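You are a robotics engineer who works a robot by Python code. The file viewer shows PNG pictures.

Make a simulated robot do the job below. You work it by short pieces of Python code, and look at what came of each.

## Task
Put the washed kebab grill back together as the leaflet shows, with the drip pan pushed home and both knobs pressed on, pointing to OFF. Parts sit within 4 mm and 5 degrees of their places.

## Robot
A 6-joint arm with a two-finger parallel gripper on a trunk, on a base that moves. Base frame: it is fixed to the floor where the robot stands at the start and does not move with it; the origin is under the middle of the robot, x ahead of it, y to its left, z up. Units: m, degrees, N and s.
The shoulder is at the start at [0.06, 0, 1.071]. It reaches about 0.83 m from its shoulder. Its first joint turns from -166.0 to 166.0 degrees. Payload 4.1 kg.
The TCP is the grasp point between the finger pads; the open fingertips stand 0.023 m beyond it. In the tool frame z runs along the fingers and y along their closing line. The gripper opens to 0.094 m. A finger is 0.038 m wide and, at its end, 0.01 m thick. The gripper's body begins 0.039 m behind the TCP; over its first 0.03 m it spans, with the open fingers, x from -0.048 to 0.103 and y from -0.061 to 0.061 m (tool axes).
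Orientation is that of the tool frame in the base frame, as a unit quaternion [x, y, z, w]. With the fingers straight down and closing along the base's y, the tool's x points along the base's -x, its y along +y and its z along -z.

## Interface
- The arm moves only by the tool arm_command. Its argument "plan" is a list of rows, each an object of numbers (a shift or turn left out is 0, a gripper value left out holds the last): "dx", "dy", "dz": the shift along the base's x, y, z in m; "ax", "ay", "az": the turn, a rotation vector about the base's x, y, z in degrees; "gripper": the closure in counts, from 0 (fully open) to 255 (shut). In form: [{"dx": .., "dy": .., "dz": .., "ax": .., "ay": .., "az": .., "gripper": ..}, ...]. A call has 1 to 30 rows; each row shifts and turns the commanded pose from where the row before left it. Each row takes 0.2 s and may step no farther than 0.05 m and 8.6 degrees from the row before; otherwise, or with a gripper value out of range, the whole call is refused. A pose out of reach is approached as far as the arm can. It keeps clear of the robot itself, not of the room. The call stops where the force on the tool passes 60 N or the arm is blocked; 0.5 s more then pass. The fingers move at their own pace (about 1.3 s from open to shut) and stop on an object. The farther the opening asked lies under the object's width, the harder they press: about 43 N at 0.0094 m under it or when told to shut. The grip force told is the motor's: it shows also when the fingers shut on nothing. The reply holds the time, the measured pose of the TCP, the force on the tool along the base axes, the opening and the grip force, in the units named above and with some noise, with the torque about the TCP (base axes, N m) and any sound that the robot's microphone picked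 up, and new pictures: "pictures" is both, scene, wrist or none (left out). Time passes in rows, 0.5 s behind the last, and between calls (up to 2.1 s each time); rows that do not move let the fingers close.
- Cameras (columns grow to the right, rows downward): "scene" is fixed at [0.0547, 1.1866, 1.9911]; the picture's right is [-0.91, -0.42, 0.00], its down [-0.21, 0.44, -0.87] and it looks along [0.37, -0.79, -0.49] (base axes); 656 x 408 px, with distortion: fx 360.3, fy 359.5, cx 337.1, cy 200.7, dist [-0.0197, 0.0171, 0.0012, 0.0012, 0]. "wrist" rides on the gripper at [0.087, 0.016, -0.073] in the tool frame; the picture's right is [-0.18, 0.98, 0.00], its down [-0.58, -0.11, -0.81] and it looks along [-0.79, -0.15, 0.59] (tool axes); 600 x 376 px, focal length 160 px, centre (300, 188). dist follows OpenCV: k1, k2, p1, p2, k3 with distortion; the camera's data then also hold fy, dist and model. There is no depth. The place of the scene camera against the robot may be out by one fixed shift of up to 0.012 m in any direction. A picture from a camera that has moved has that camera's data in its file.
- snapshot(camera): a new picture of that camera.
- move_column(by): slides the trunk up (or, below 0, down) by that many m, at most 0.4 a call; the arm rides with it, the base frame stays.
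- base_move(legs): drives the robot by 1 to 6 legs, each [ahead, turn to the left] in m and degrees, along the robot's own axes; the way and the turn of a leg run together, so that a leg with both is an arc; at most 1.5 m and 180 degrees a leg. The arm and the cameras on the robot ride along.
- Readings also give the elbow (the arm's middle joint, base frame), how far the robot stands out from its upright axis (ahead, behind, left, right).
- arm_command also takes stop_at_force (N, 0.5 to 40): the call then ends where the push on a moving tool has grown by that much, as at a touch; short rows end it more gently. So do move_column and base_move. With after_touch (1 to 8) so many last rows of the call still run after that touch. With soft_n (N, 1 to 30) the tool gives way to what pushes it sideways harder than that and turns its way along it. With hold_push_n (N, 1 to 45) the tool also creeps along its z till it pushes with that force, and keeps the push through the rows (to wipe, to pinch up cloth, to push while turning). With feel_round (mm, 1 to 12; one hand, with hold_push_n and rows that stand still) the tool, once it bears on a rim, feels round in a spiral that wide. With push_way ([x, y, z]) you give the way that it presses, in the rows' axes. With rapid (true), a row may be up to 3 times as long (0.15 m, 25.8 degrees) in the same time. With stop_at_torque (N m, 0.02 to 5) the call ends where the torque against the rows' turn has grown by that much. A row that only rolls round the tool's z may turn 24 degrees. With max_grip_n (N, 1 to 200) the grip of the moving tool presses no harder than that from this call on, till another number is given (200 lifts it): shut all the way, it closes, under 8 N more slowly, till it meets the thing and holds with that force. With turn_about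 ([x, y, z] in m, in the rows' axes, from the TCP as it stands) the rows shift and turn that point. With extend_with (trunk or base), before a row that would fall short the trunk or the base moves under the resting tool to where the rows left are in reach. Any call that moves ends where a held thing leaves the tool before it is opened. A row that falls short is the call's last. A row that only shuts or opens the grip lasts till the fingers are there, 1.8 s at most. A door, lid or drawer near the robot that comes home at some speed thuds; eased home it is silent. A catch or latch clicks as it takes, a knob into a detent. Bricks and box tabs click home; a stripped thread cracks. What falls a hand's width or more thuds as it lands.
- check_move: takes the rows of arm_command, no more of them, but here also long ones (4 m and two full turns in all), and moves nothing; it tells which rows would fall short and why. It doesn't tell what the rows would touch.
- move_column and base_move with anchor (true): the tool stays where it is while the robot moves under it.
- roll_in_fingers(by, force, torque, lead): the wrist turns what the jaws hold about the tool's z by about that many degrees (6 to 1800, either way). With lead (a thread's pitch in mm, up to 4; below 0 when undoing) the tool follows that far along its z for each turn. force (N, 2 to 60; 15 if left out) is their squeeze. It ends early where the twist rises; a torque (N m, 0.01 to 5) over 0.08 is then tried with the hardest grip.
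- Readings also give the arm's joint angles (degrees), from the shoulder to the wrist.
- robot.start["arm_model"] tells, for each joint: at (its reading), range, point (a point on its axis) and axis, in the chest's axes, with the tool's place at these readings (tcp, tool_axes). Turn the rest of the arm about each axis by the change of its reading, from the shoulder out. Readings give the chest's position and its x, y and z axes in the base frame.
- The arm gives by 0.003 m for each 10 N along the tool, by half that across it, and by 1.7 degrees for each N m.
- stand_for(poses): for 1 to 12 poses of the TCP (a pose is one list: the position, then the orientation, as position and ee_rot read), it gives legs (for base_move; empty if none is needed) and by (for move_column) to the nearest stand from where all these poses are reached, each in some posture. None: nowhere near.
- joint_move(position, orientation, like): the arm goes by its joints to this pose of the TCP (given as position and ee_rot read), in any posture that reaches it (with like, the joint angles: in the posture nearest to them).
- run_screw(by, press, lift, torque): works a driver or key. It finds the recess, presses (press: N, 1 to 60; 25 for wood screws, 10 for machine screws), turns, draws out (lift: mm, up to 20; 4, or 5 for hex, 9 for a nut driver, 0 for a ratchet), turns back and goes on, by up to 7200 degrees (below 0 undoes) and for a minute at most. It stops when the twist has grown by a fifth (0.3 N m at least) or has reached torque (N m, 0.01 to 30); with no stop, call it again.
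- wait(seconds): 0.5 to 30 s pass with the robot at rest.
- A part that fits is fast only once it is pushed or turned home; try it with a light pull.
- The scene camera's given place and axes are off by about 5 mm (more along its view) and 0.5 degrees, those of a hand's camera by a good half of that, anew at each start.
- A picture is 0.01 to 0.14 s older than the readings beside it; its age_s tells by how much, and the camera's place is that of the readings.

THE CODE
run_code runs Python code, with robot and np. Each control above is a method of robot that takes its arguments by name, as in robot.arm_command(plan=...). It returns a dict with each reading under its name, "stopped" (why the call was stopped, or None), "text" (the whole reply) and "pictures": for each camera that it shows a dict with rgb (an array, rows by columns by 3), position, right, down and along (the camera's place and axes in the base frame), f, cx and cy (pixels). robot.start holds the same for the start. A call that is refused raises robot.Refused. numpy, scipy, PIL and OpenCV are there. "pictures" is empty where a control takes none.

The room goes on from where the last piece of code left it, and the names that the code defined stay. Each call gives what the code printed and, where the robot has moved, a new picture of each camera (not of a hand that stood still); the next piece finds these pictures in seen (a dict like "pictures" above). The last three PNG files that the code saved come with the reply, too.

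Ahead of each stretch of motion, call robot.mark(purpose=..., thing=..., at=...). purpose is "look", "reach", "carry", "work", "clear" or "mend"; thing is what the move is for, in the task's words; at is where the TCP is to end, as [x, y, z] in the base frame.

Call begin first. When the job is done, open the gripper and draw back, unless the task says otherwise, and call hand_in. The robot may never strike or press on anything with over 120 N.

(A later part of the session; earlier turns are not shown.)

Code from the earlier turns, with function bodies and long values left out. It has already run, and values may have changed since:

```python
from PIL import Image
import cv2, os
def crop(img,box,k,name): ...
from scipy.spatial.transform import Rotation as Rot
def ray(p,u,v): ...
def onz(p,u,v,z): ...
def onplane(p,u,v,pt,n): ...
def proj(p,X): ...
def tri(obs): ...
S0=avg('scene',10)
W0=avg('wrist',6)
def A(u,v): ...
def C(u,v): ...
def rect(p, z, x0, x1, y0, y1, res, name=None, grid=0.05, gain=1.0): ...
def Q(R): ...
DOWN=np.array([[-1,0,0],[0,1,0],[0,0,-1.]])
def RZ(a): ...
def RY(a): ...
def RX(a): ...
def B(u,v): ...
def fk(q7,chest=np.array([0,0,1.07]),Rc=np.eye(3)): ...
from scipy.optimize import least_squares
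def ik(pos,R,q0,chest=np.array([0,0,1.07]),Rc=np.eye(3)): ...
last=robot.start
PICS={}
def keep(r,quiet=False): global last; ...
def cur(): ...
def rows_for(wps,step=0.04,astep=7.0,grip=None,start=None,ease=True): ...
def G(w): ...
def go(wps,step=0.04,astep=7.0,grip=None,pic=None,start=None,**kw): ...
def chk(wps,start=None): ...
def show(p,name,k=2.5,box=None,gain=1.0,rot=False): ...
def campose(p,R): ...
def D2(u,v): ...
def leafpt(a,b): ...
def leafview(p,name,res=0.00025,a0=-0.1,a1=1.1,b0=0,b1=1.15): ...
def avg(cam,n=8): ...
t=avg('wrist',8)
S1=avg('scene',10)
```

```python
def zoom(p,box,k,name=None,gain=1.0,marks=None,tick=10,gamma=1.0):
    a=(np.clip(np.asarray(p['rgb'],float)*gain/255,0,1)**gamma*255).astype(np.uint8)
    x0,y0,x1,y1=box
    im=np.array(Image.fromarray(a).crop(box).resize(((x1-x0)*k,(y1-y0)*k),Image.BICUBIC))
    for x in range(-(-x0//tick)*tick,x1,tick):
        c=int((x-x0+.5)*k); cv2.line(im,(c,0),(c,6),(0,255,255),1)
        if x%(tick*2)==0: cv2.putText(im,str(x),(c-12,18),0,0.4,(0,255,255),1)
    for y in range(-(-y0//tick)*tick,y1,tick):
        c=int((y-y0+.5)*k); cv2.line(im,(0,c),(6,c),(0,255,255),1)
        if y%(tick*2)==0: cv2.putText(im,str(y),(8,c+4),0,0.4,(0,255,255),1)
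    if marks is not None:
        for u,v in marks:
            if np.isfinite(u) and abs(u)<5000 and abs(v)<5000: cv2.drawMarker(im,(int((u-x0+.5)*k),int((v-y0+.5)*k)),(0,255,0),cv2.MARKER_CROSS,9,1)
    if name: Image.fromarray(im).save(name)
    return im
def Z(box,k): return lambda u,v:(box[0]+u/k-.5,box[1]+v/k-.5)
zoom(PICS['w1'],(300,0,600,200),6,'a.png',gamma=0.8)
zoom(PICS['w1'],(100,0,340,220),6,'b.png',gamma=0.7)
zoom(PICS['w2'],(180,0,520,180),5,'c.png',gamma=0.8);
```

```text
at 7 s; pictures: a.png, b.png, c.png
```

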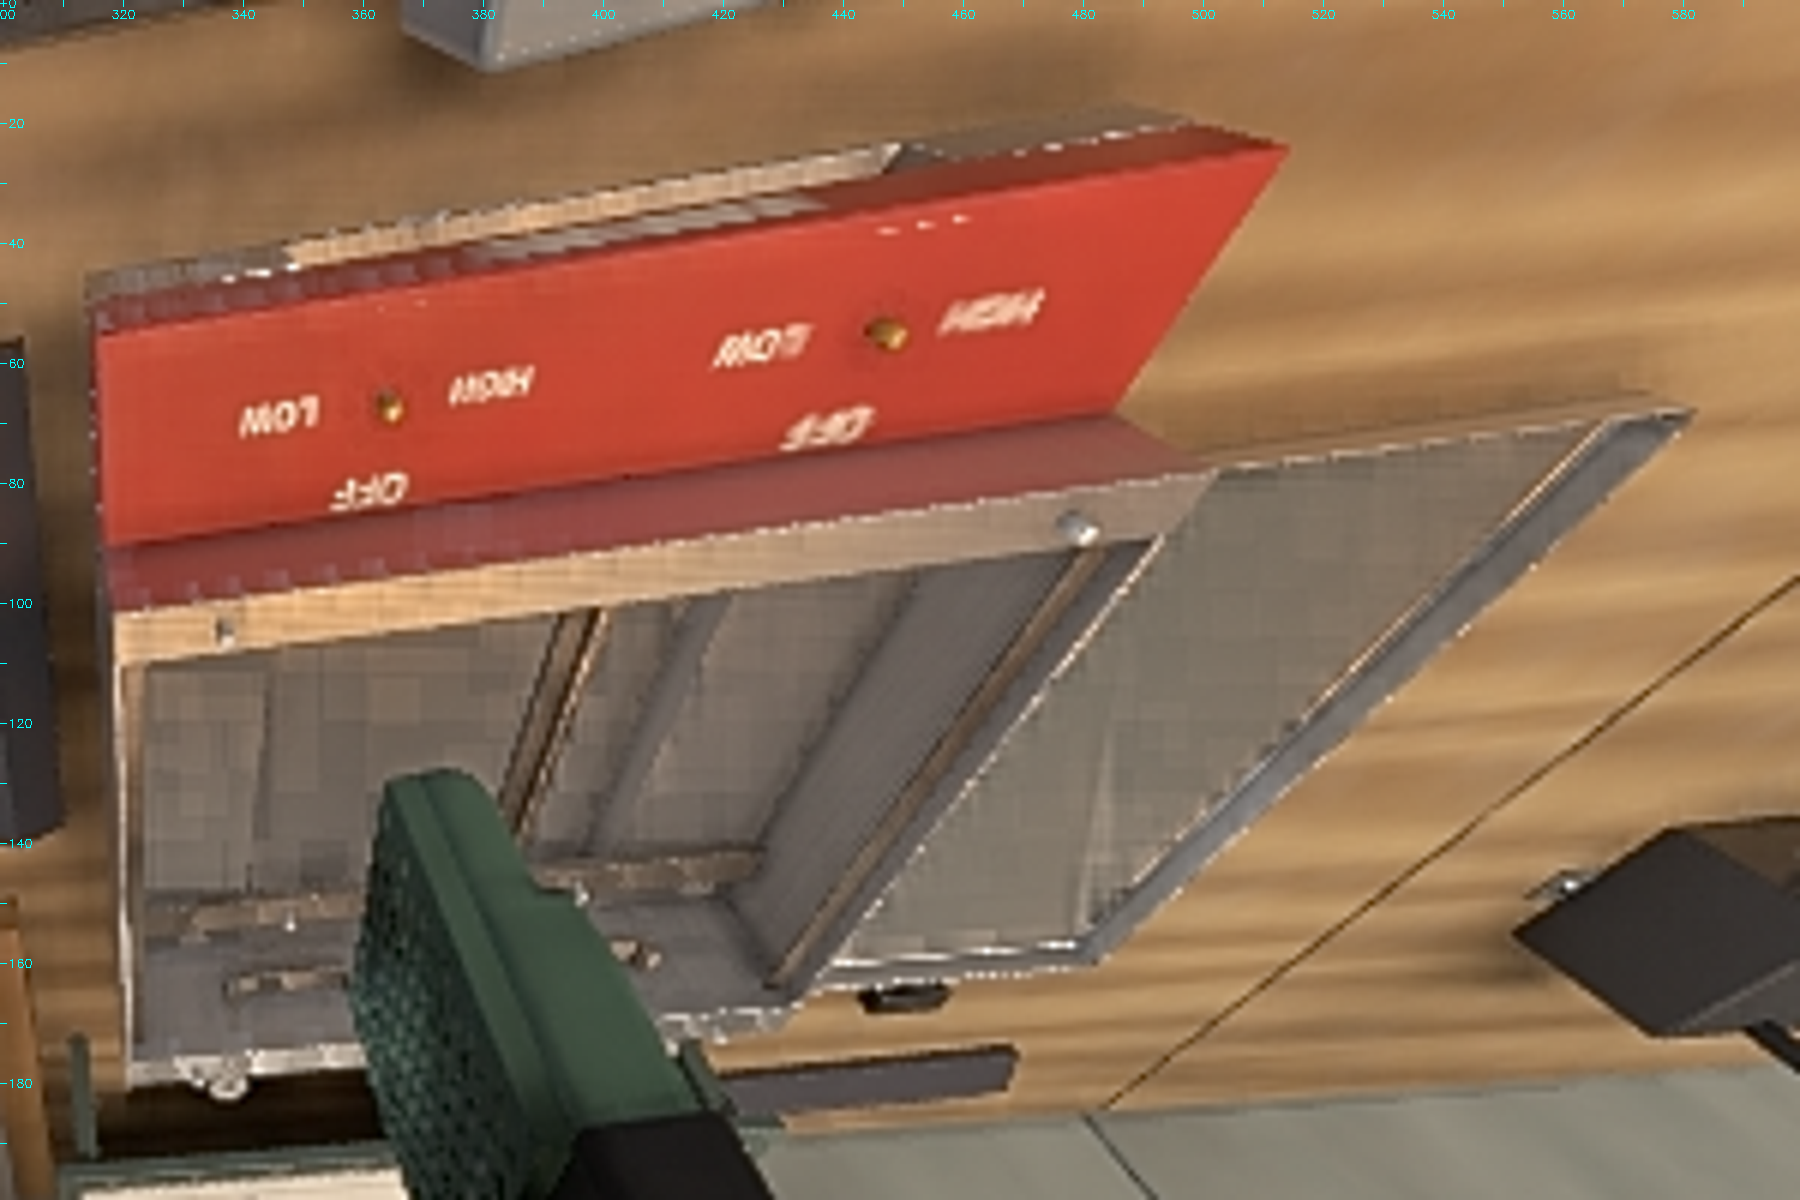

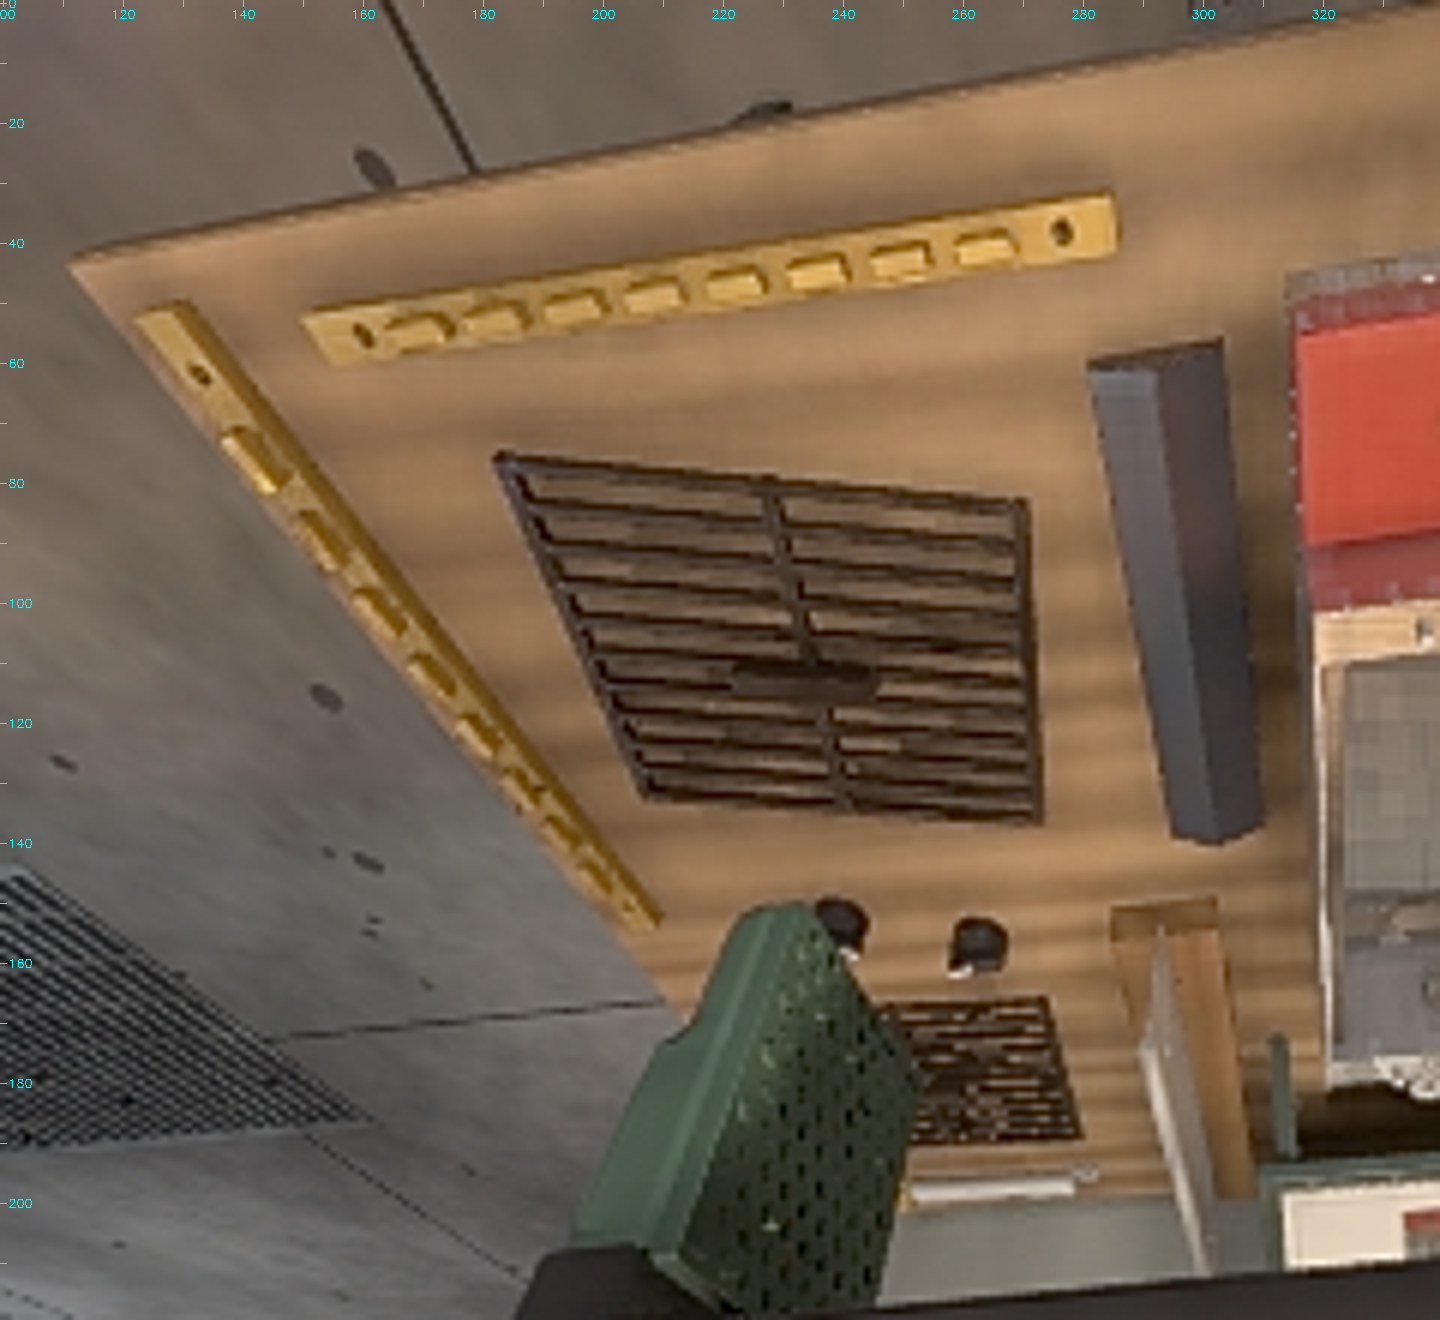

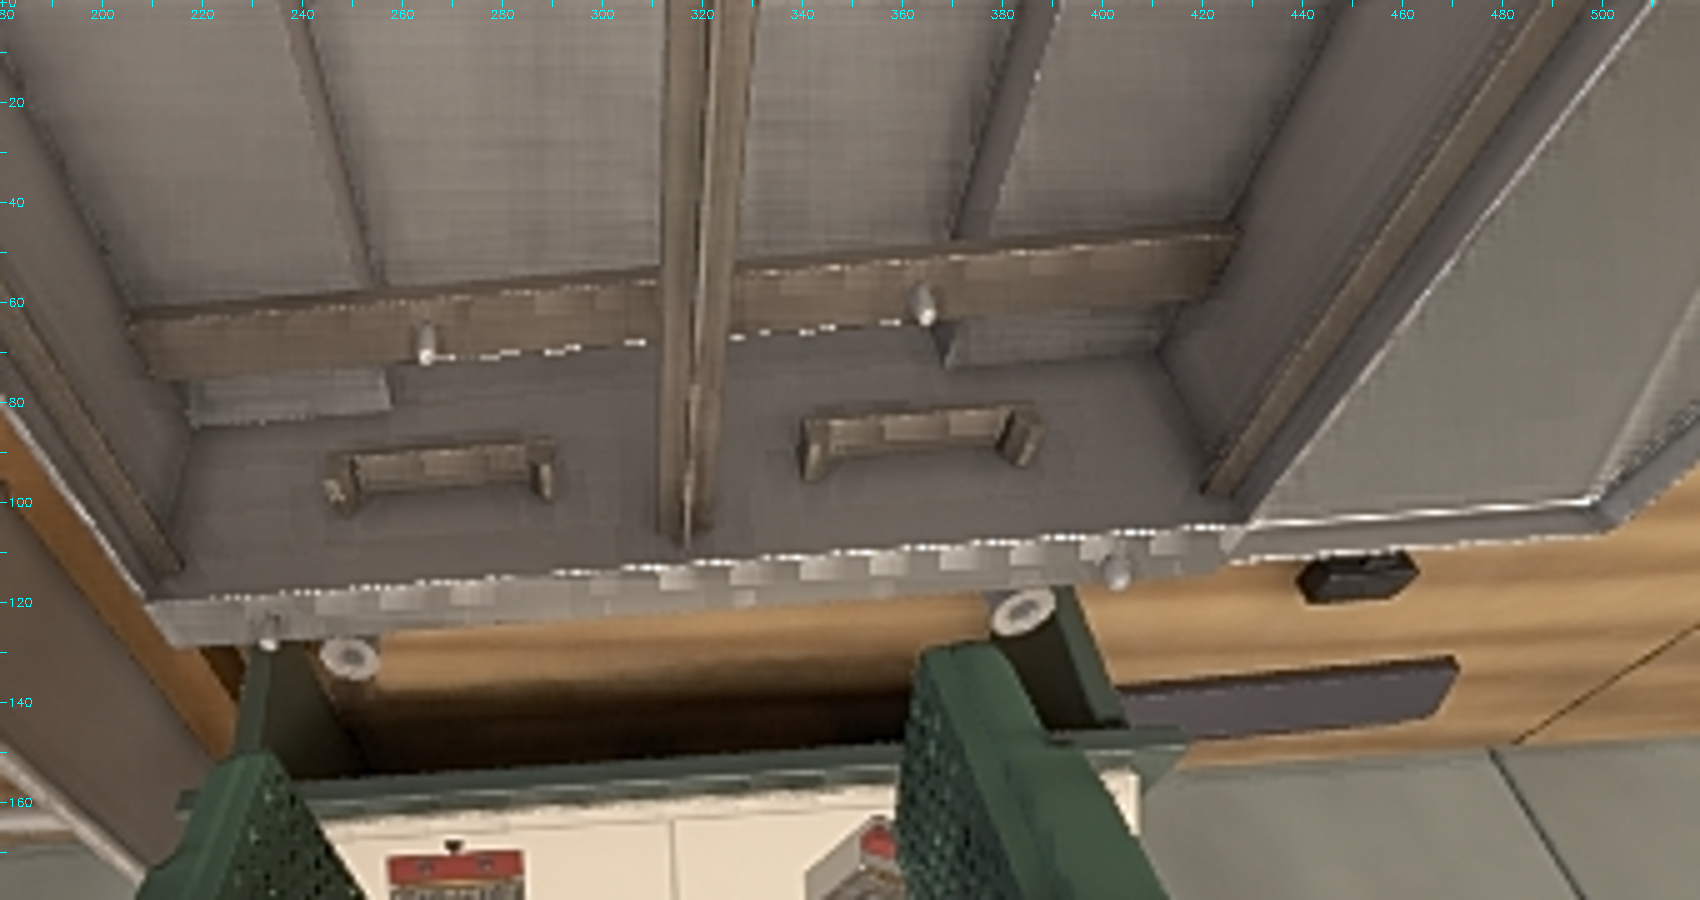

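```python
zoom(W0,(300,105,550,225),7,'a.png',gamma=0.8)
zoom(W0,(155,105,335,225),8,'b.png',gamma=0.7)
zoom(S0,(185,195,435,370),7,'c.png',gamma=0.8);
```

```text
at 7 s; pictures: a.png, b.png, c.png
```

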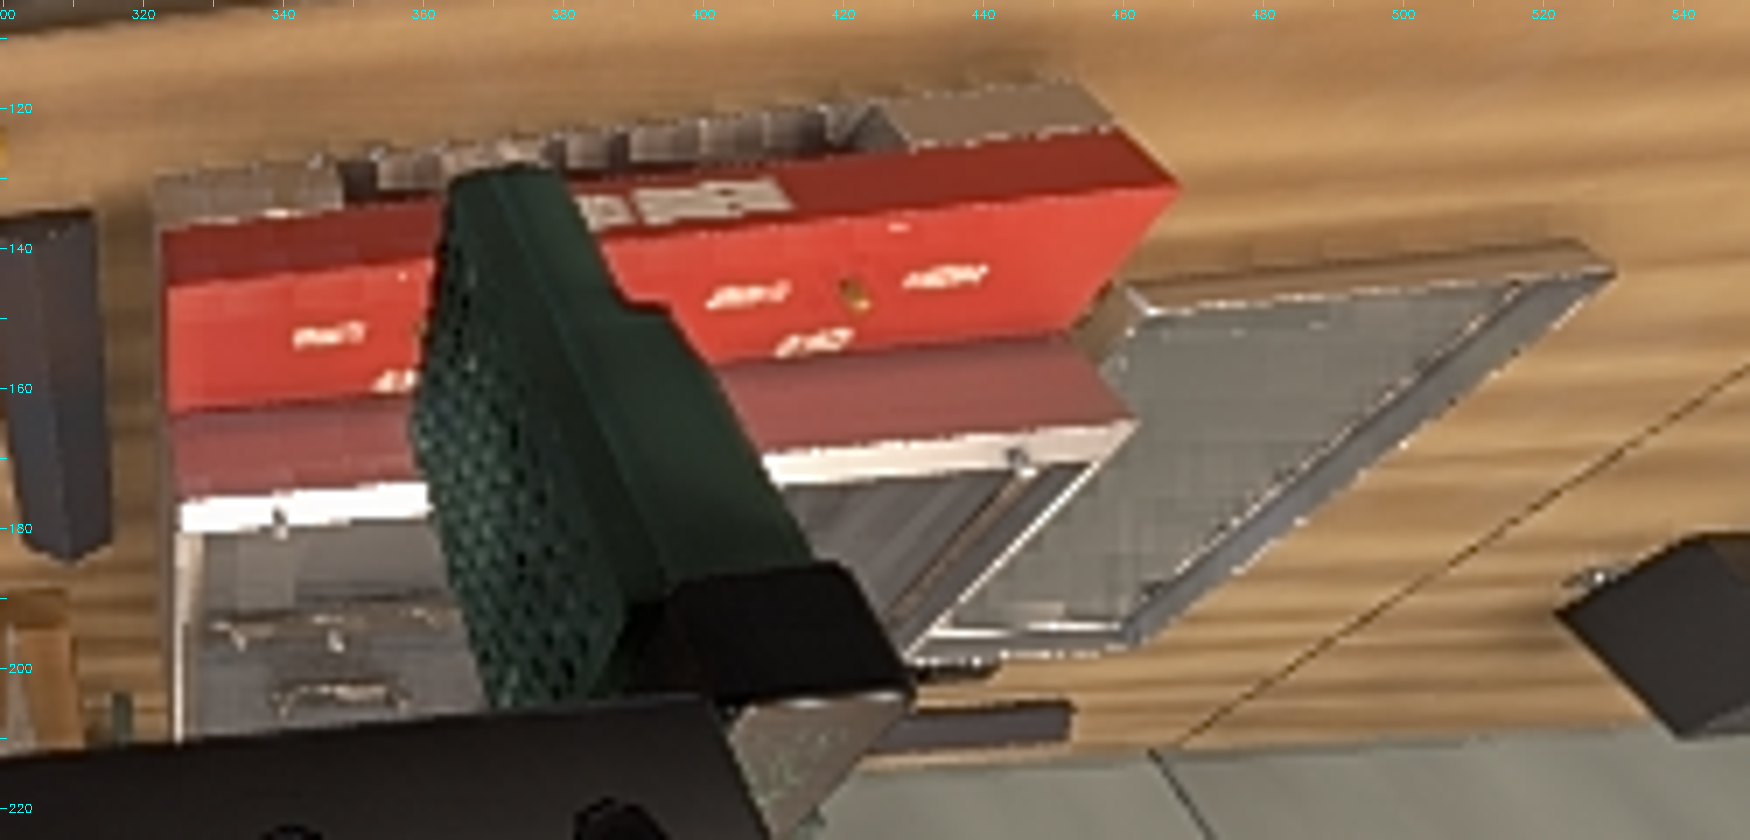

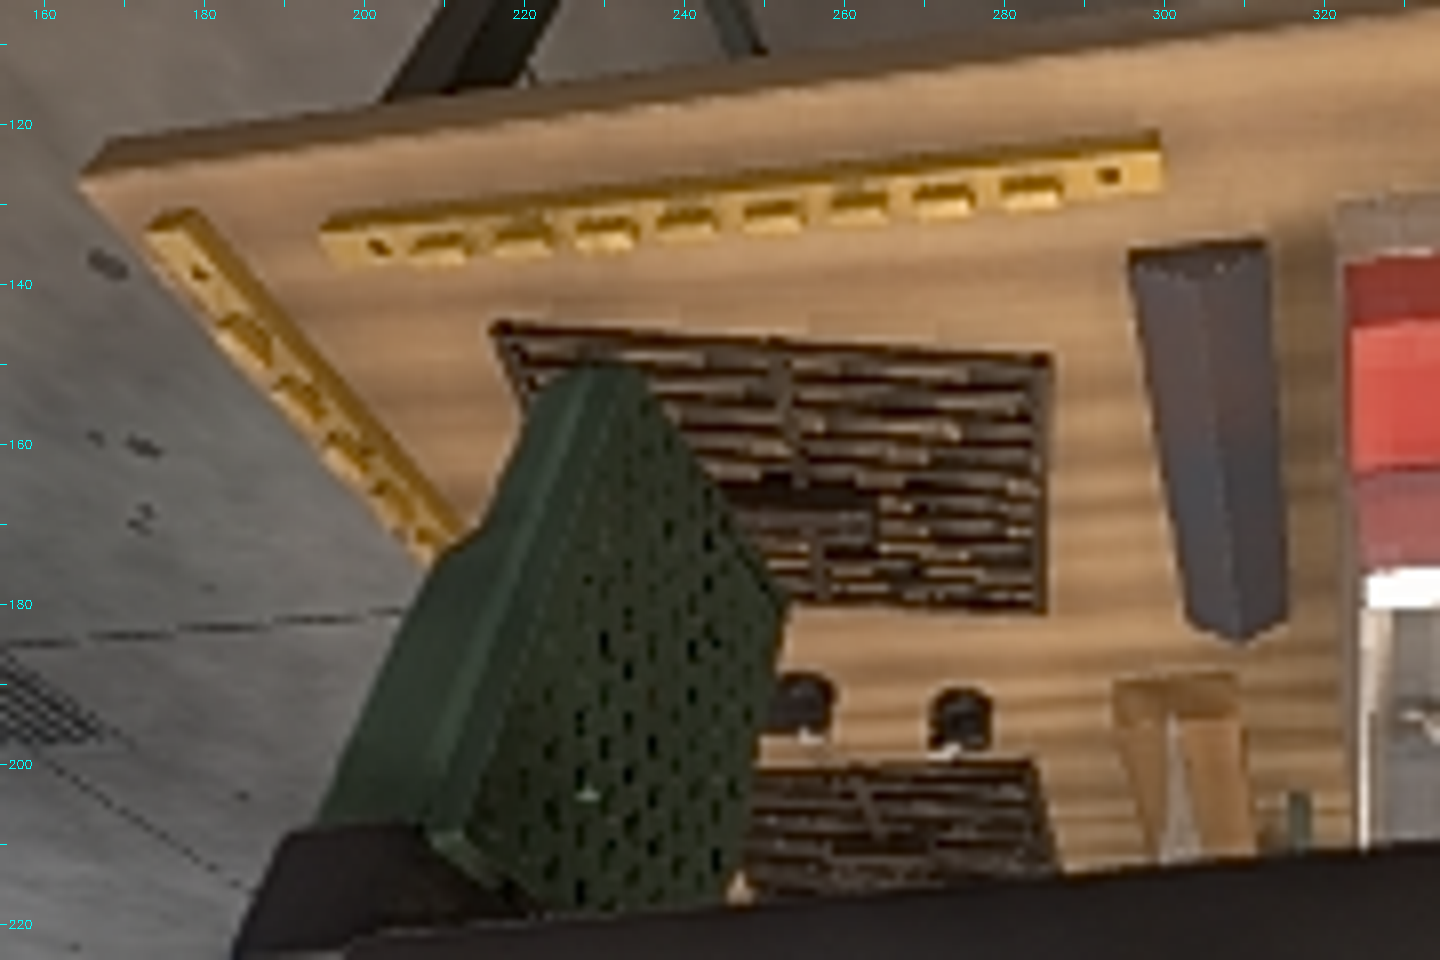

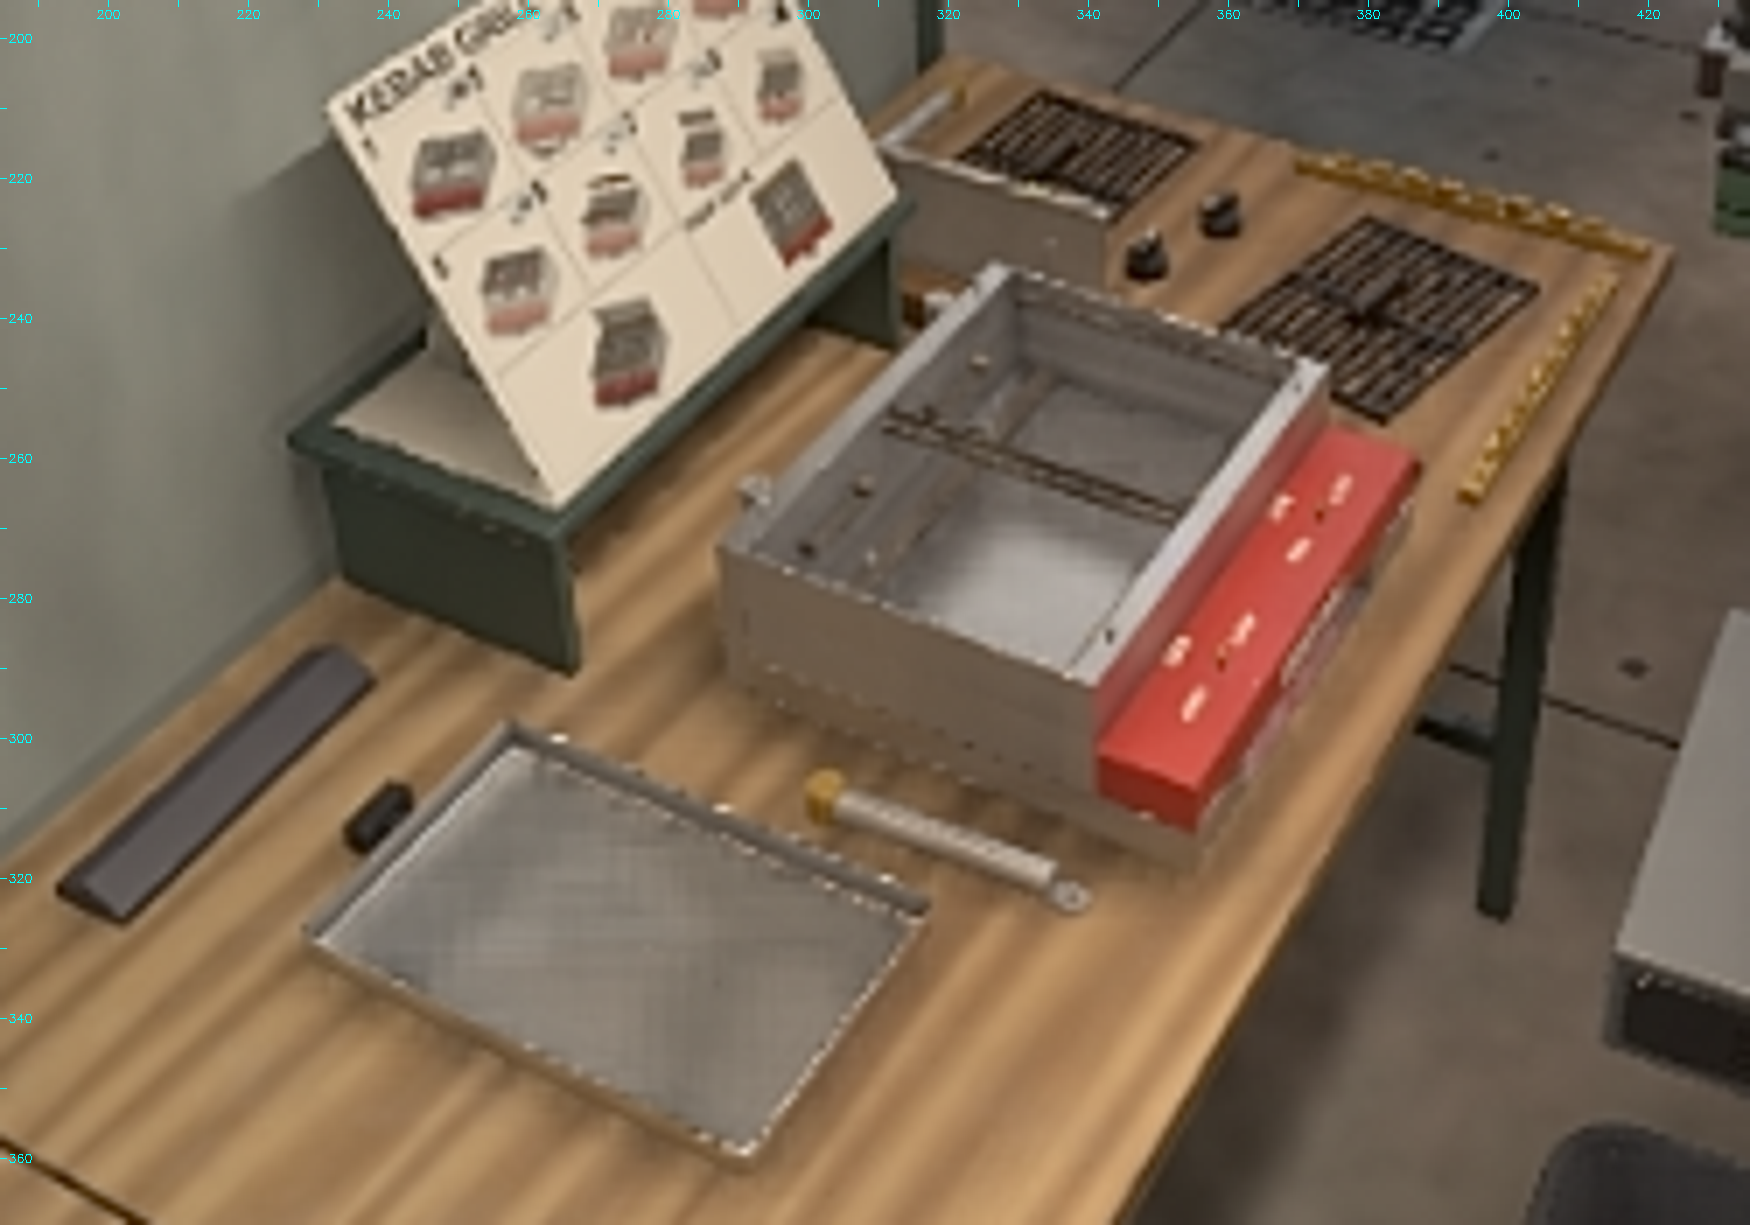

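```python
PICS['S0']=S0; PICS['S1']=S1
OBS={}
def ob(pic,zf,**kw):
    for n,(u,v) in kw.items():
        OBS.setdefault(n,{})[pic]=zf(u,v)
ob('w1',Z((300,0),6),redFL=(1291,147),redFR=(98,338),redBL=(1113,413),redBR=(104,547),topFL=(1220,469),topFR=(113,613),inFL=(1158,537),stemL=(893,338),stemR=(392,409),
   pegFL=(1088,536),pegFR=(226,640),panNL=(1697,409),panFL=(1098,963),bpegR=(291,924),bpegL=(582,897),sockR=(228,1086),lampc=(1511,934),topBR=(128,1090),topBL=(785,1028),seamEnd=(1108,1108),redbotL=(1192,123),tentLn=(1012,1043),
   offL=(826,428),offR=(370,492),highL=(992,312),lowL=(762,346),lowR=(280,416),highR=(492,386),plateFRb=(488,72),plateFRt=None or (0,0))
del OBS['plateFRt']; 
ob('w1',Z((100,0),6),tabc=(68,268),r1hL=(1062,233),r1hR=(364,336),r2hN=(201,376),g1a=(498,458),g1b=(1027,503),g1c=(1043,824),g1d=(643,800),t2a=(1087,362),t2b=(1223,338),t2r=(1217,846),g2b=(1047,997),knobAw=(961,972),knobBw=(846,956),g2c=(1083,1138),holdNL=(1216,897),holdNR=(1111,907))
ob('w2',Z((180,0),5),bpegR=(427,357),bpegL=(927,317),sockR=(351,660),sockL=(1023,612),panFL=(1618,527),topBR=(170,648),topBL=(1222,570),seamEnd=(1513,744),tentLn=(1455,655),pegBR=(268,643),pegBL=(1119,580))
ob('w0',Z((300,105),7),redFL=(1183,186),redFR=(167,289),redBL=(1069,331),redBR=(171,415),topFL=(1140,419),topFR=(177,502),inFL=(1097,463),stemL=(862,301),pegFL=(1027,471),pegFR=(281,532),panNL=(1618,270),bpegR=(336,643),lampc=(1554,612),seamEnd=(1178,748),redbotL=(1118,126),tentLn=(1068,701),
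   offL=(815,342),highL=(945,277),lowL=(748,295),lowR=(329,335),panFL=(1140,646))
ob('w0',Z((155,105),8),tabc=(78,180),r1hL=(1108,176),r1hR=(378,247),r2hN=(199,273),g1a=(492,328),g1b=(1051,358),g1c=(1046,612),t2a=(1128,253),t2b=(1267,239),t2r=(1240,645),g2b=(1033,762),knobAw=(948,751),knobBw=(807,736),holdNL=(1236,672),holdNR=(1112,679))
ob('S0',Z((185,195),7),redFL=(1200,793),redFR=(1422,463),redBL=(1098,757),redBR=(1326,425),topFL=(1097,686),topFR=(1328,367),topBL=(719,544),topBR=(995,262),tabc=(1673,249),g1a=(1541,290),g1b=(1386,423),g1d=(1370,214),
   panNL=(748,1152),panFL=(303,927),sockL=(755,487),offL=(1178,651),offR=(1283,506),highL=(1193,705),lowL=(1243,630),highR=(1299,550),lowR=(1342,489),tentLn=(122,924),redbotL=(1193,833))
OBS['knobAw']['w2']=D2(153,271)[1:]
CAL=np.zeros(12)
def corr(name,cal=None):
    p=PICS[name] if isinstance(name,str) else name
    cal=CAL if cal is None else cal
    c=cal[6:12] if p.get('dist') is not None else cal[:6]
    M=np.array([p['right'],p['down'],p['along']],float).T
    U,_,Vt=np.linalg.svd(M); M=U@Vt
    M2=M@Rot.from_rotvec(c[:3]).as_matrix()
    q=dict(p); q['position']=np.array(p['position'])+M@c[3:]; q['right'],q['down'],q['along']=M2.T
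    return q
PTS={}
def ba(verbose=True):
    global CAL
    names=[n for n in OBS if len(OBS[n])>=2]
    X0=np.array([tri([(corr(k),*uv) for k,uv in OBS[n].items()])[0] for n in names])
    bypic={}
    for i,n in enumerate(names):
        for k,uv in OBS[n].items(): bypic.setdefault(k,[]).append((i,*uv))
    bypic={k:np.array(v) for k,v in bypic.items()}
    sig=np.r_[[np.radians(.3)]*3,[.003]*3,[np.radians(.5)]*3,[.01]*3]
    def f(x):
        X=x[12:].reshape(-1,3); r=[x[:12]/sig]
        for k,a in bypic.items(): r.append(((proj(corr(k,x[:12]),X[a[:,0].astype(int)])-a[:,1:])/0.4).ravel())
        return np.concatenate(r)
    s=least_squares(f,np.r_[CAL,X0.ravel()],loss='soft_l1',x_scale=0.003)
    CAL=s.x[:12]; X=s.x[12:].reshape(-1,3)
    cov=np.linalg.inv(s.jac.T@s.jac); sd=np.sqrt(np.diag(cov))
    print('wrist rot',np.degrees(CAL[:3]),'t',CAL[3:6],'sd',np.degrees(sd[:3]),sd[3:6]); print('scene rot',np.degrees(CAL[6:9]),'t',CAL[9:])
    for i,n in enumerate(names):
        PTS[n]=X[i]
        if verbose is True or (verbose and n in verbose): print(n.ljust(8),X[i],'sd',(sd[12+3*i:15+3*i]*1000).round(1),{k:round(float(np.linalg.norm(proj(corr(k),X[i])[0]-uv)),1) for k,uv in OBS[n].items()})
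ba()
```

```text
wrist rot [-0.2533  0.5932  0.2881] t [-0.0002 -0.0029 -0.0032] sd [0.1127 0.1605 0.1562] [0.0029 0.0041 0.004 ]
scene rot [-0.104   0.4408  0.0579] t [ 0.0041 -0.0064  0.0033]
redFL    [0.4332 0.1649 0.8838] sd [4.3 3.6 4.3] {'w1': 0.1, 'w0': 0.1, 'S0': 0.6}
redFR    [ 0.4136 -0.1936  0.8809] sd [4.5 3.4 4.9] {'w1': 0.1, 'w0': 0.3, 'S0': 1.4}
redBL    [0.5016 0.1632 0.8828] sd [4.4 3.9 4.5] {'w1': 0.2, 'w0': 0.5, 'S0': 1.0}
redBR    [ 0.4791 -0.1974  0.8842] sd [4.7 3.5 4.5] {'w1': 0.4, 'w0': 0.4, 'S0': 0.4}
topFL    [0.5    0.1606 0.9353] sd [4.3 3.5 4.2] {'w1': 0.2, 'w0': 0.3, 'S0': 0.1}
topFR    [ 0.4807 -0.1985  0.9327] sd [4.6 3.4 4.3] {'w1': 0.3, 'w0': 0.3, 'S0': 0.5}
inFL     [0.5187 0.154  0.9384] sd [4.6 4.3 4.7] {'w1': 0.2, 'w0': 0.2}
stemL    [0.4589 0.0655 0.8936] sd [4.5 3.8 4.6] {'w1': 0.1, 'w0': 0.2}
pegFL    [0.5087 0.1216 0.9464] sd [4.5 4.1 4.6] {'w1': 0.2, 'w0': 0.2}
pegFR    [ 0.4899 -0.1598  0.9476] sd [4.7 3.3 4.6] {'w1': 0.1, 'w0': 0.1}
panNL    [0.5723 0.4515 0.8257] sd [4.3 3.7 5. ] {'w1': 0.1, 'w0': 0.1, 'S0': 0.0}
panFL    [0.8828 0.4329 0.8281] sd [4.4 3.9 5. ] {'w1': 0.3, 'w2': 0.3, 'w0': 0.3, 'S0': 0.3}
bpegR    [ 0.7096 -0.1111  0.8666] sd [4.7 3.4 4.9] {'w1': 0.3, 'w2': 0.1, 'w0': 0.0}
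bpegL    [0.7195 0.051  0.8662] sd [5.6 3.7 7.2] {'w1': 0.1, 'w2': 0.1}
sockR    [ 0.7703 -0.1558  0.9319] sd [5.1 3.5 5. ] {'w1': 0.2, 'w2': 0.1}
lampc    [0.9416 0.7346 0.8   ] sd [10.  12.7  7.9] {'w1': 0.1, 'w0': 0.1}
topBR    [ 0.7522 -0.2136  0.9354] sd [4.8 3.7 4.6] {'w1': 0.9, 'w2': 0.2, 'S0': 0.3}
topBL    [0.77   0.1457 0.9374] sd [4.5 3.5 4.4] {'w1': 0.2, 'w2': 0.2, 'S0': 0.4}
seamEnd  [1.1317 0.6182 0.7919] sd [10.3 11.3  8.4] {'w1': 0.1, 'w2': 0.2, 'w0': 0.4}
redbotL  [0.4332 0.1634 0.8463] sd [4.3 3.6 4.4] {'w1': 0.3, 'w0': 0.3, 'S0': 0.4}
tentLn   [0.9988 0.4618 0.8049] sd [4.8 4.1 5.3] {'w1': 0.2, 'w2': 0.4, 'w0': 0.4, 'S0': 0.2}
offL     [0.4869 0.0621 0.8851] sd [4.4 3.5 4.2] {'w1': 0.2, 'w0': 0.3, 'S0': 0.2}
offR     [ 0.4771 -0.0979  0.8858] sd [4.5 3.5 4.4] {'w1': 0.0, 'S0': 0.0}
highL    [0.461  0.1003 0.8844] sd [4.3 3.5 4.2] {'w1': 0.2, 'w0': 0.3, 'S0': 0.2}
lowL     [0.4561 0.0278 0.8855] sd [4.4 3.5 4.2] {'w1': 0.1, 'w0': 0.2, 'S0': 0.3}
lowR     [ 0.4465 -0.1321  0.885 ] sd [4.4 3.4 4.2] {'w1': 0.1, 'w0': 0.1, 'S0': 0.1}
highR    [ 0.451  -0.06    0.8857] sd [4.4 3.5 4.4] {'w1': 0.0, 'S0': 0.1}
tabc     [ 0.3272 -0.6575  0.7947] sd [4.8 5.  5.9] {'w1': 0.2, 'w0': 0.5, 'S0': 0.3}
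r1hL     [ 0.3853 -0.2733  0.8121] sd [4.6 3.5 5. ] {'w1': 0.0, 'w0': 0.0}
r1hR     [ 0.3642 -0.5526  0.8106] sd [4.8 4.2 5.3] {'w1': 0.0, 'w0': 0.1}
r2hN     [ 0.3635 -0.6306  0.8078] sd [4.8 4.5 5.4] {'w1': 0.0, 'w0': 0.0}
g1a      [ 0.4118 -0.5377  0.8039] sd [4.8 4.3 5.3] {'w1': 0.2, 'w0': 0.1, 'S0': 0.2}
g1b      [ 0.4715 -0.3172  0.8027] sd [4.7 3.7 4.9] {'w1': 0.1, 'w0': 0.2, 'S0': 0.2}
g1c      [ 0.6377 -0.3633  0.8027] sd [6.8 4.3 7.1] {'w1': 0.2, 'w0': 0.2}
g1d      [ 0.5742 -0.5811  0.8096] sd [5.7 6.9 7.9] {'w1': 0.0, 'S0': 0.1}
t2a      [ 0.4274 -0.2759  0.7998] sd [4.7 3.7 5.3] {'w1': 0.3, 'w0': 0.4}
t2b      [ 0.4292 -0.22    0.8027] sd [4.7 3.5 5.2] {'w1': 0.0, 'w0': 0.0}
t2r      [ 0.6552 -0.2618  0.8263] sd [6.9 3.7 6.8] {'w1': 0.0, 'w0': 0.0}
g2b      [ 0.7755 -0.4059  0.8068] sd [9.9 5.  8.5] {'w1': 0.1, 'w0': 0.1}
knobAw   [ 0.7215 -0.4445  0.8289] sd [4.9 4.4 5. ] {'w1': 0.3, 'w0': 0.6, 'w2': 0.2}
knobBw   [ 0.6988 -0.5183  0.8219] sd [8.4 6.1 7.9] {'w1': 0.3, 'w0': 0.3}
holdNL   [ 0.7135 -0.2714  0.801 ] sd [8.2 3.9 7.8] {'w1': 0.2, 'w0': 0.2}
holdNR   [ 0.7123 -0.3423  0.7967] sd [8.2 4.3 7.9] {'w1': 0.1, 'w0': 0.1}
sockL    [0.7801 0.0852 0.9361] sd [4.7 3.4 4.5] {'w2': 0.1, 'S0': 0.5}
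at 7 s; pictures: none, as the robot has not moved
```

```python
zS=Z((300,200),6)
c1=corr('S1')
print('plate FR top',tri([(corr('w1'),*Z((300,0),6)(488,72)),(c1,*zS(565,370))]))
for z in (0.96,0.97):
    print(z,'FL',onz(c1,*zS(428,625),z),'FR',onz(c1,*zS(565,370),z),'BL',onz(c1,*zS(912,785),z), 'w1',onz(corr('w1'),*Z((300,0),6)(488,72),z))
P=onz(c1,*zS(428,625),0.97)
for dz in (0.05,0.06,0.07,0.08): print(dz,(proj(c1,P-[0,0,dz])[0]+.5-[300,200])*6)
for z in (0.15,0.2,0.25):
    print(z,[onz(c1,*zS(u,v),z)[:2].round(3).tolist() for u,v in [(833,975),(540,868),(490,868),(455,895),(312,1200),(312,1240)]])
za=Z((380,0),6)
for u,v in [(398,210),(420,165),(445,158),(515,170),(530,147),(565,140)]: print(onz(corr('w0'),*za(u,v),0))
print(last['stands out'],last['trunk travel left (down, up)'])
rect(corr('S0'),0.80,0.3,1.15,0.1,0.7,0.0007,'a.png',0.05);
rect(corr('w2'),0.82,0.6,1.15,0.1,0.6,0.0005,'b.png',0.05);
```

```text
plate FR top (array([ 0.3585, -0.1015,  0.9579]), array([0.0017, 0.0017]))
0.96 FL [0.3602 0.191  0.96  ] FR [ 0.3561 -0.0986  0.96  ] BL [0.0531 0.192  0.96  ] w1 [ 0.3598 -0.102   0.96  ]
0.97 FL [0.3573 0.2005 0.97  ] FR [ 0.3532 -0.0863  0.97  ] BL [0.0531 0.2016 0.97  ] w1 [ 0.3581 -0.1052  0.97  ]
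0.05 [424.2831 680.7856]
0.06 [423.5553 691.7087]
0.07 [422.8327 702.5556]
0.08 [422.1151 713.3271]
0.15 [[0.084, -0.312], [0.381, -0.313], [0.427, -0.291], [0.449, -0.245], [0.457, 0.109], [0.443, 0.142]]
0.2 [[0.083, -0.272], [0.372, -0.272], [0.417, -0.251], [0.438, -0.207], [0.446, 0.138], [0.432, 0.17]]
0.25 [[0.083, -0.231], [0.363, -0.232], [0.407, -0.212], [0.427, -0.168], [0.435, 0.167], [0.422, 0.198]]
[0.4904 0.5768 0.    ]
[ 0.4602  0.5802 -0.    ]
[ 0.4592  0.6002 -0.    ]
[0.4798 0.6688 0.    ]
[0.4652 0.6727 0.    ]
[0.4659 0.7012 0.    ]
[0.736, 0.255, 0.27, 0.268] [-0.561, 0.029]
at 7 s; pictures: a.png, b.png
```

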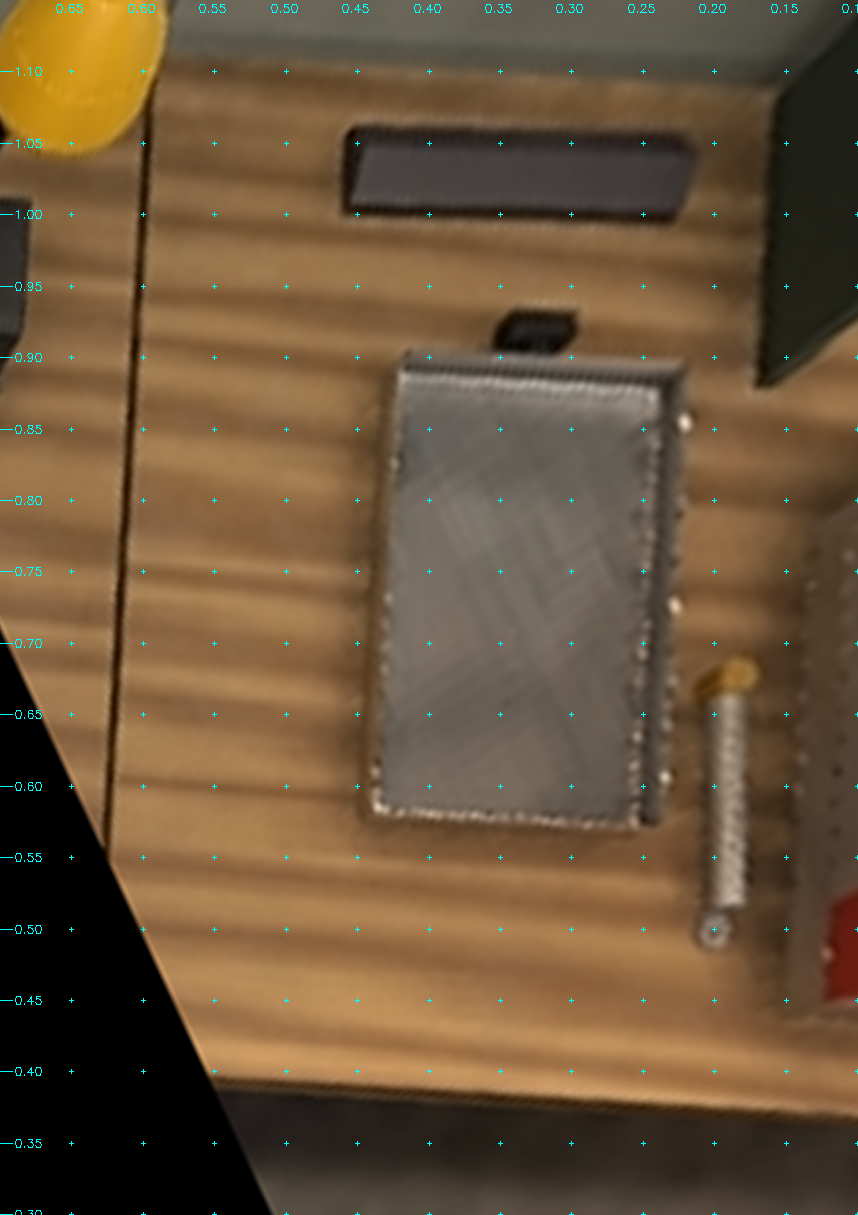

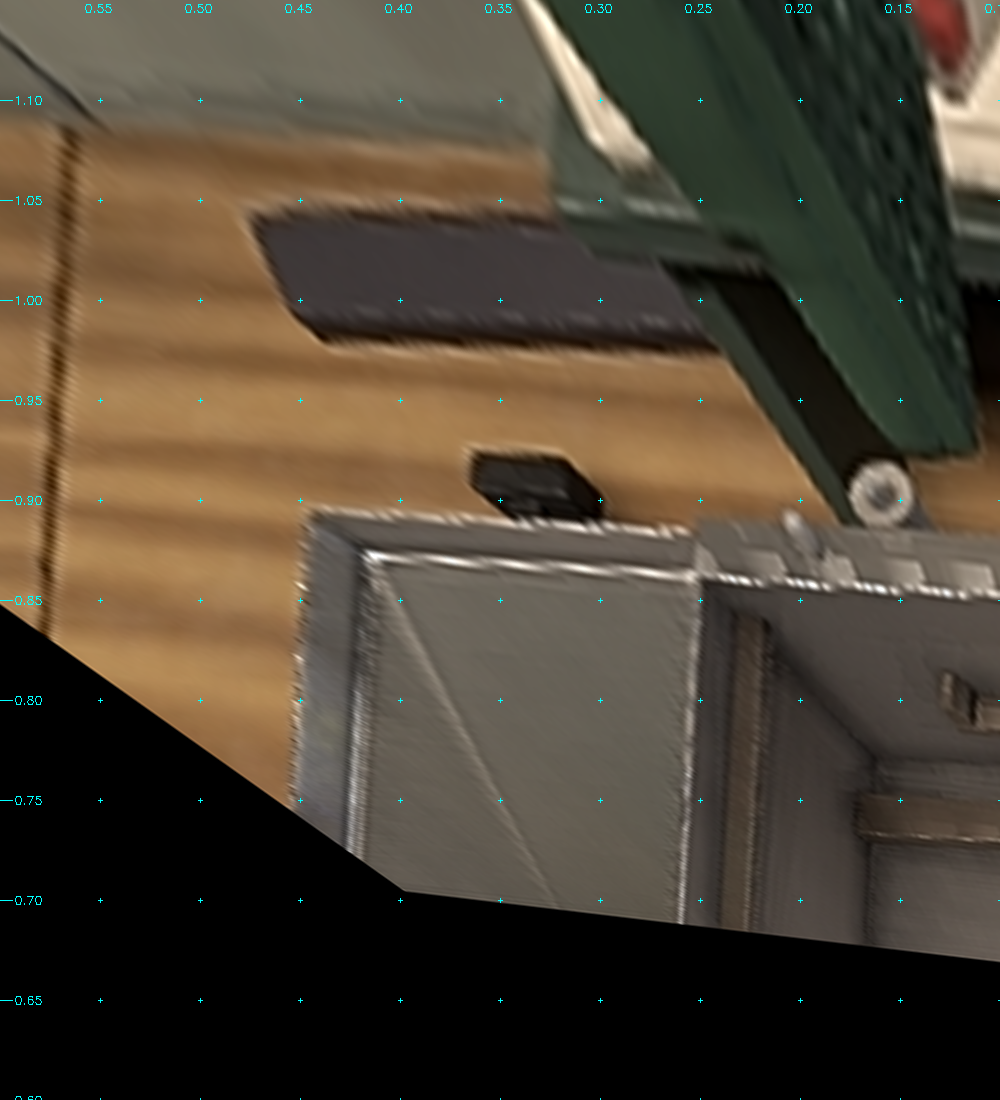

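```python
def YAW(a): return RZ(a)@DOWN
def rel(base_new):
    b=np.array(last['robot x, y, heading']); 
    Rr=RZ(b[2]-base_new[2])
    return lambda p,R:(Rr@(np.array(p,float)-[base_new[0],base_new[1],0])+[b[0],b[1],0],Rr@R)
for bn in ([0.36,0.285,0],[0.33,0.285,0]):
    f=rel(bn)
    seq=[([0.90,0.33,0.95],YAW(-93)),([0.90,0.33,0.825],YAW(-93)),([0.86,0.25,1.02],YAW(-120)),([0.70,-0.1,1.02],YAW(-190)),([0.35,-0.22,1.02],YAW(-245)),([0.08,-0.05,0.95],YAW(-273)),([0.07,0.005,0.83],YAW(-273)),([0.2,-0.002,0.83],YAW(-273)),([0.30,-0.008,0.83],YAW(-273)),([0.345,-0.01,0.83],YAW(-273))]
    w=[f(*s) for s in seq]
    rows,_=rows_for(w,0.15,25,ease=False); print(len(rows))
    print(robot.check_move(plan=rows)['text'])
    q=last['joint angles']
    for p,R in w:
        q,e=ik(p,R,q,np.array(last['chest position'])); print(q.round(),round(e,4))
```

```text
17
would fall short: row 15, 16 (row 15: the arm would meet the robot's body; short by 0.102 m and 3.0 degrees; another posture of the arm reaches the last pose; with extend_with the robot looks for a place from which the rows are in reach)
[-5. 39.  0. 98.  0. 43. 99.] 0.0
[-5. 56.  0. 93.  0. 30. 99.] 0.0
[  5.  26.   0. 107.   0.  48. 116.] 0.0
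[ 54.  31.   0.  99.   0.  51. 136.] 0.0
[ 98.  36.   0.  90.   0.  55. 147.] 0.0
[136.  39.   0.  99.   0.  42. 137.] 0.0
[142.  52.   0. 102.   0.  26. 131.] 0.0
[128.  45.   0. 121.  -0.  13. 145.] 0.0
[113.  43.   0. 130.  -0.   7. 161.] 0.0
[105.  42.   0. 133.  -0.   5. 169.] 0.0
17
would fall short: row 15, 16 (row 15: the arm would meet the robot's body; short by 0.062 m and 2.0 degrees; another posture of the arm reaches the last pose; with extend_with the robot looks for a place from which the rows are in reach)
[-5. 44.  0. 90.  0. 47. 98.] 0.0
[-5. 60.  0. 85.  0. 35. 98.] 0.0
[  4.  30.   0.  99.   0.  51. 116.] 0.0
[ 51.  33.   0.  94.   0.  53. 139.] 0.0
[ 95.  35.   0.  90.   0.  54. 150.] 0.0
[133.  36.   0. 104.   0.  40. 140.] 0.0
[139.  50.   0. 108.   0.  22. 134.] 0.0
[124.  44.   0. 125.  -0.  11. 149.] 0.0
[108.  42.   0. 132.  -0.   6. 166.] 0.0
[ 99.  42.   0. 134.   2.   4. 172.] 0.0006
at 7 s; pictures: scene, wrist
```

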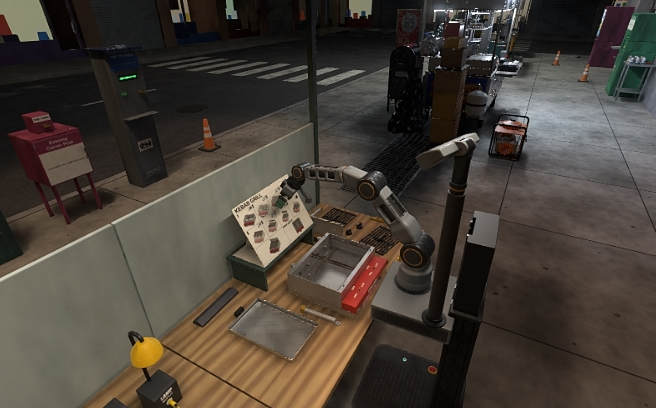

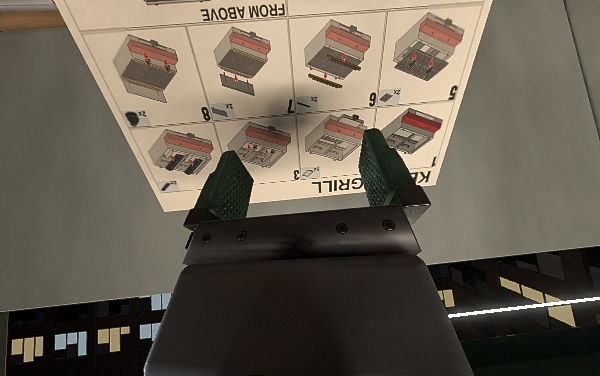

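```python
def tst(bn,seq,dzc=0):
    f=rel(bn); w=[f(np.array(p)-[0,0,dzc],R) for p,R in seq]
    rows=[];pp,RR=cur()
    for p,R in w:
        d=p-pp;a=np.degrees(Rot.from_matrix(R@RR.T).as_rotvec())
        rows.append(dict(dx=float(d[0]),dy=float(d[1]),dz=float(d[2]),ax=float(a[0]),ay=float(a[1]),az=float(a[2]))); pp,RR=p,R
    return robot.check_move(plan=rows)['text']
for bn in ([0.36,0.285,0],[0.2,0.285,0],[0.2,0.33,0],[0.2,0.37,0],[0.0,0.285,0]):
  for y0,y1 in ((-93,-273),(87,-93)):
    if bn[0]<0.3 and y0<0: continue
    for dzc in (0,-0.06):
        seq=[([bn[0]+0.5,0.33,1.0],YAW(y0)),([bn[0]+0.3,-0.1,1.0],YAW((y0+y1)/2)),([0.07,0.005,0.83],YAW(y1))]+[([x,-0.054*x+0.009,0.83],YAW(y1)) for x in np.arange(0.1,0.36,0.025)]
        print(bn,y0,dzc,tst(bn,seq,dzc)[:170])
```

```text
[0.36, 0.285, 0] -93 0 would fall short: row 3, 4, 5, 6 (row 3: the arm would meet the robot's body; short by 0.08 m and 12.0 degrees; another posture of the arm reaches the last pose; with ext
[0.36, 0.285, 0] -93 -0.06 would fall short: row 3, 4, 5 (row 3: the arm would meet the robot's body; short by 0.05 m and 7.0 degrees; another posture of the arm reaches the last pose; with extend_
[0.36, 0.285, 0] 87 0 would fall short: row 3, 4, 5, 6 (row 3: the arm would meet the robot's body; short by 0.082 m and 12.0 degrees; another posture of the arm reaches the last pose; with ex
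[0.36, 0.285, 0] 87 -0.06 would fall short: row 3, 4, 5 (row 3: the arm would meet the robot's body; short by 0.051 m and 7.0 degrees; another posture of the arm reaches the last pose; with extend
[0.2, 0.285, 0] 87 0 every row is in reach
[0.2, 0.285, 0] 87 -0.06 every row is in reach
[0.2, 0.33, 0] 87 0 every row is in reach
[0.2, 0.33, 0] 87 -0.06 every row is in reach
[0.2, 0.37, 0] 87 0 every row is in reach
[0.2, 0.37, 0] 87 -0.06 every row is in reach
[0.0, 0.285, 0] 87 0 every row is in reach
[0.0, 0.285, 0] 87 -0.06 every row is in reach
at 7 s; pictures: scene, wrist
```

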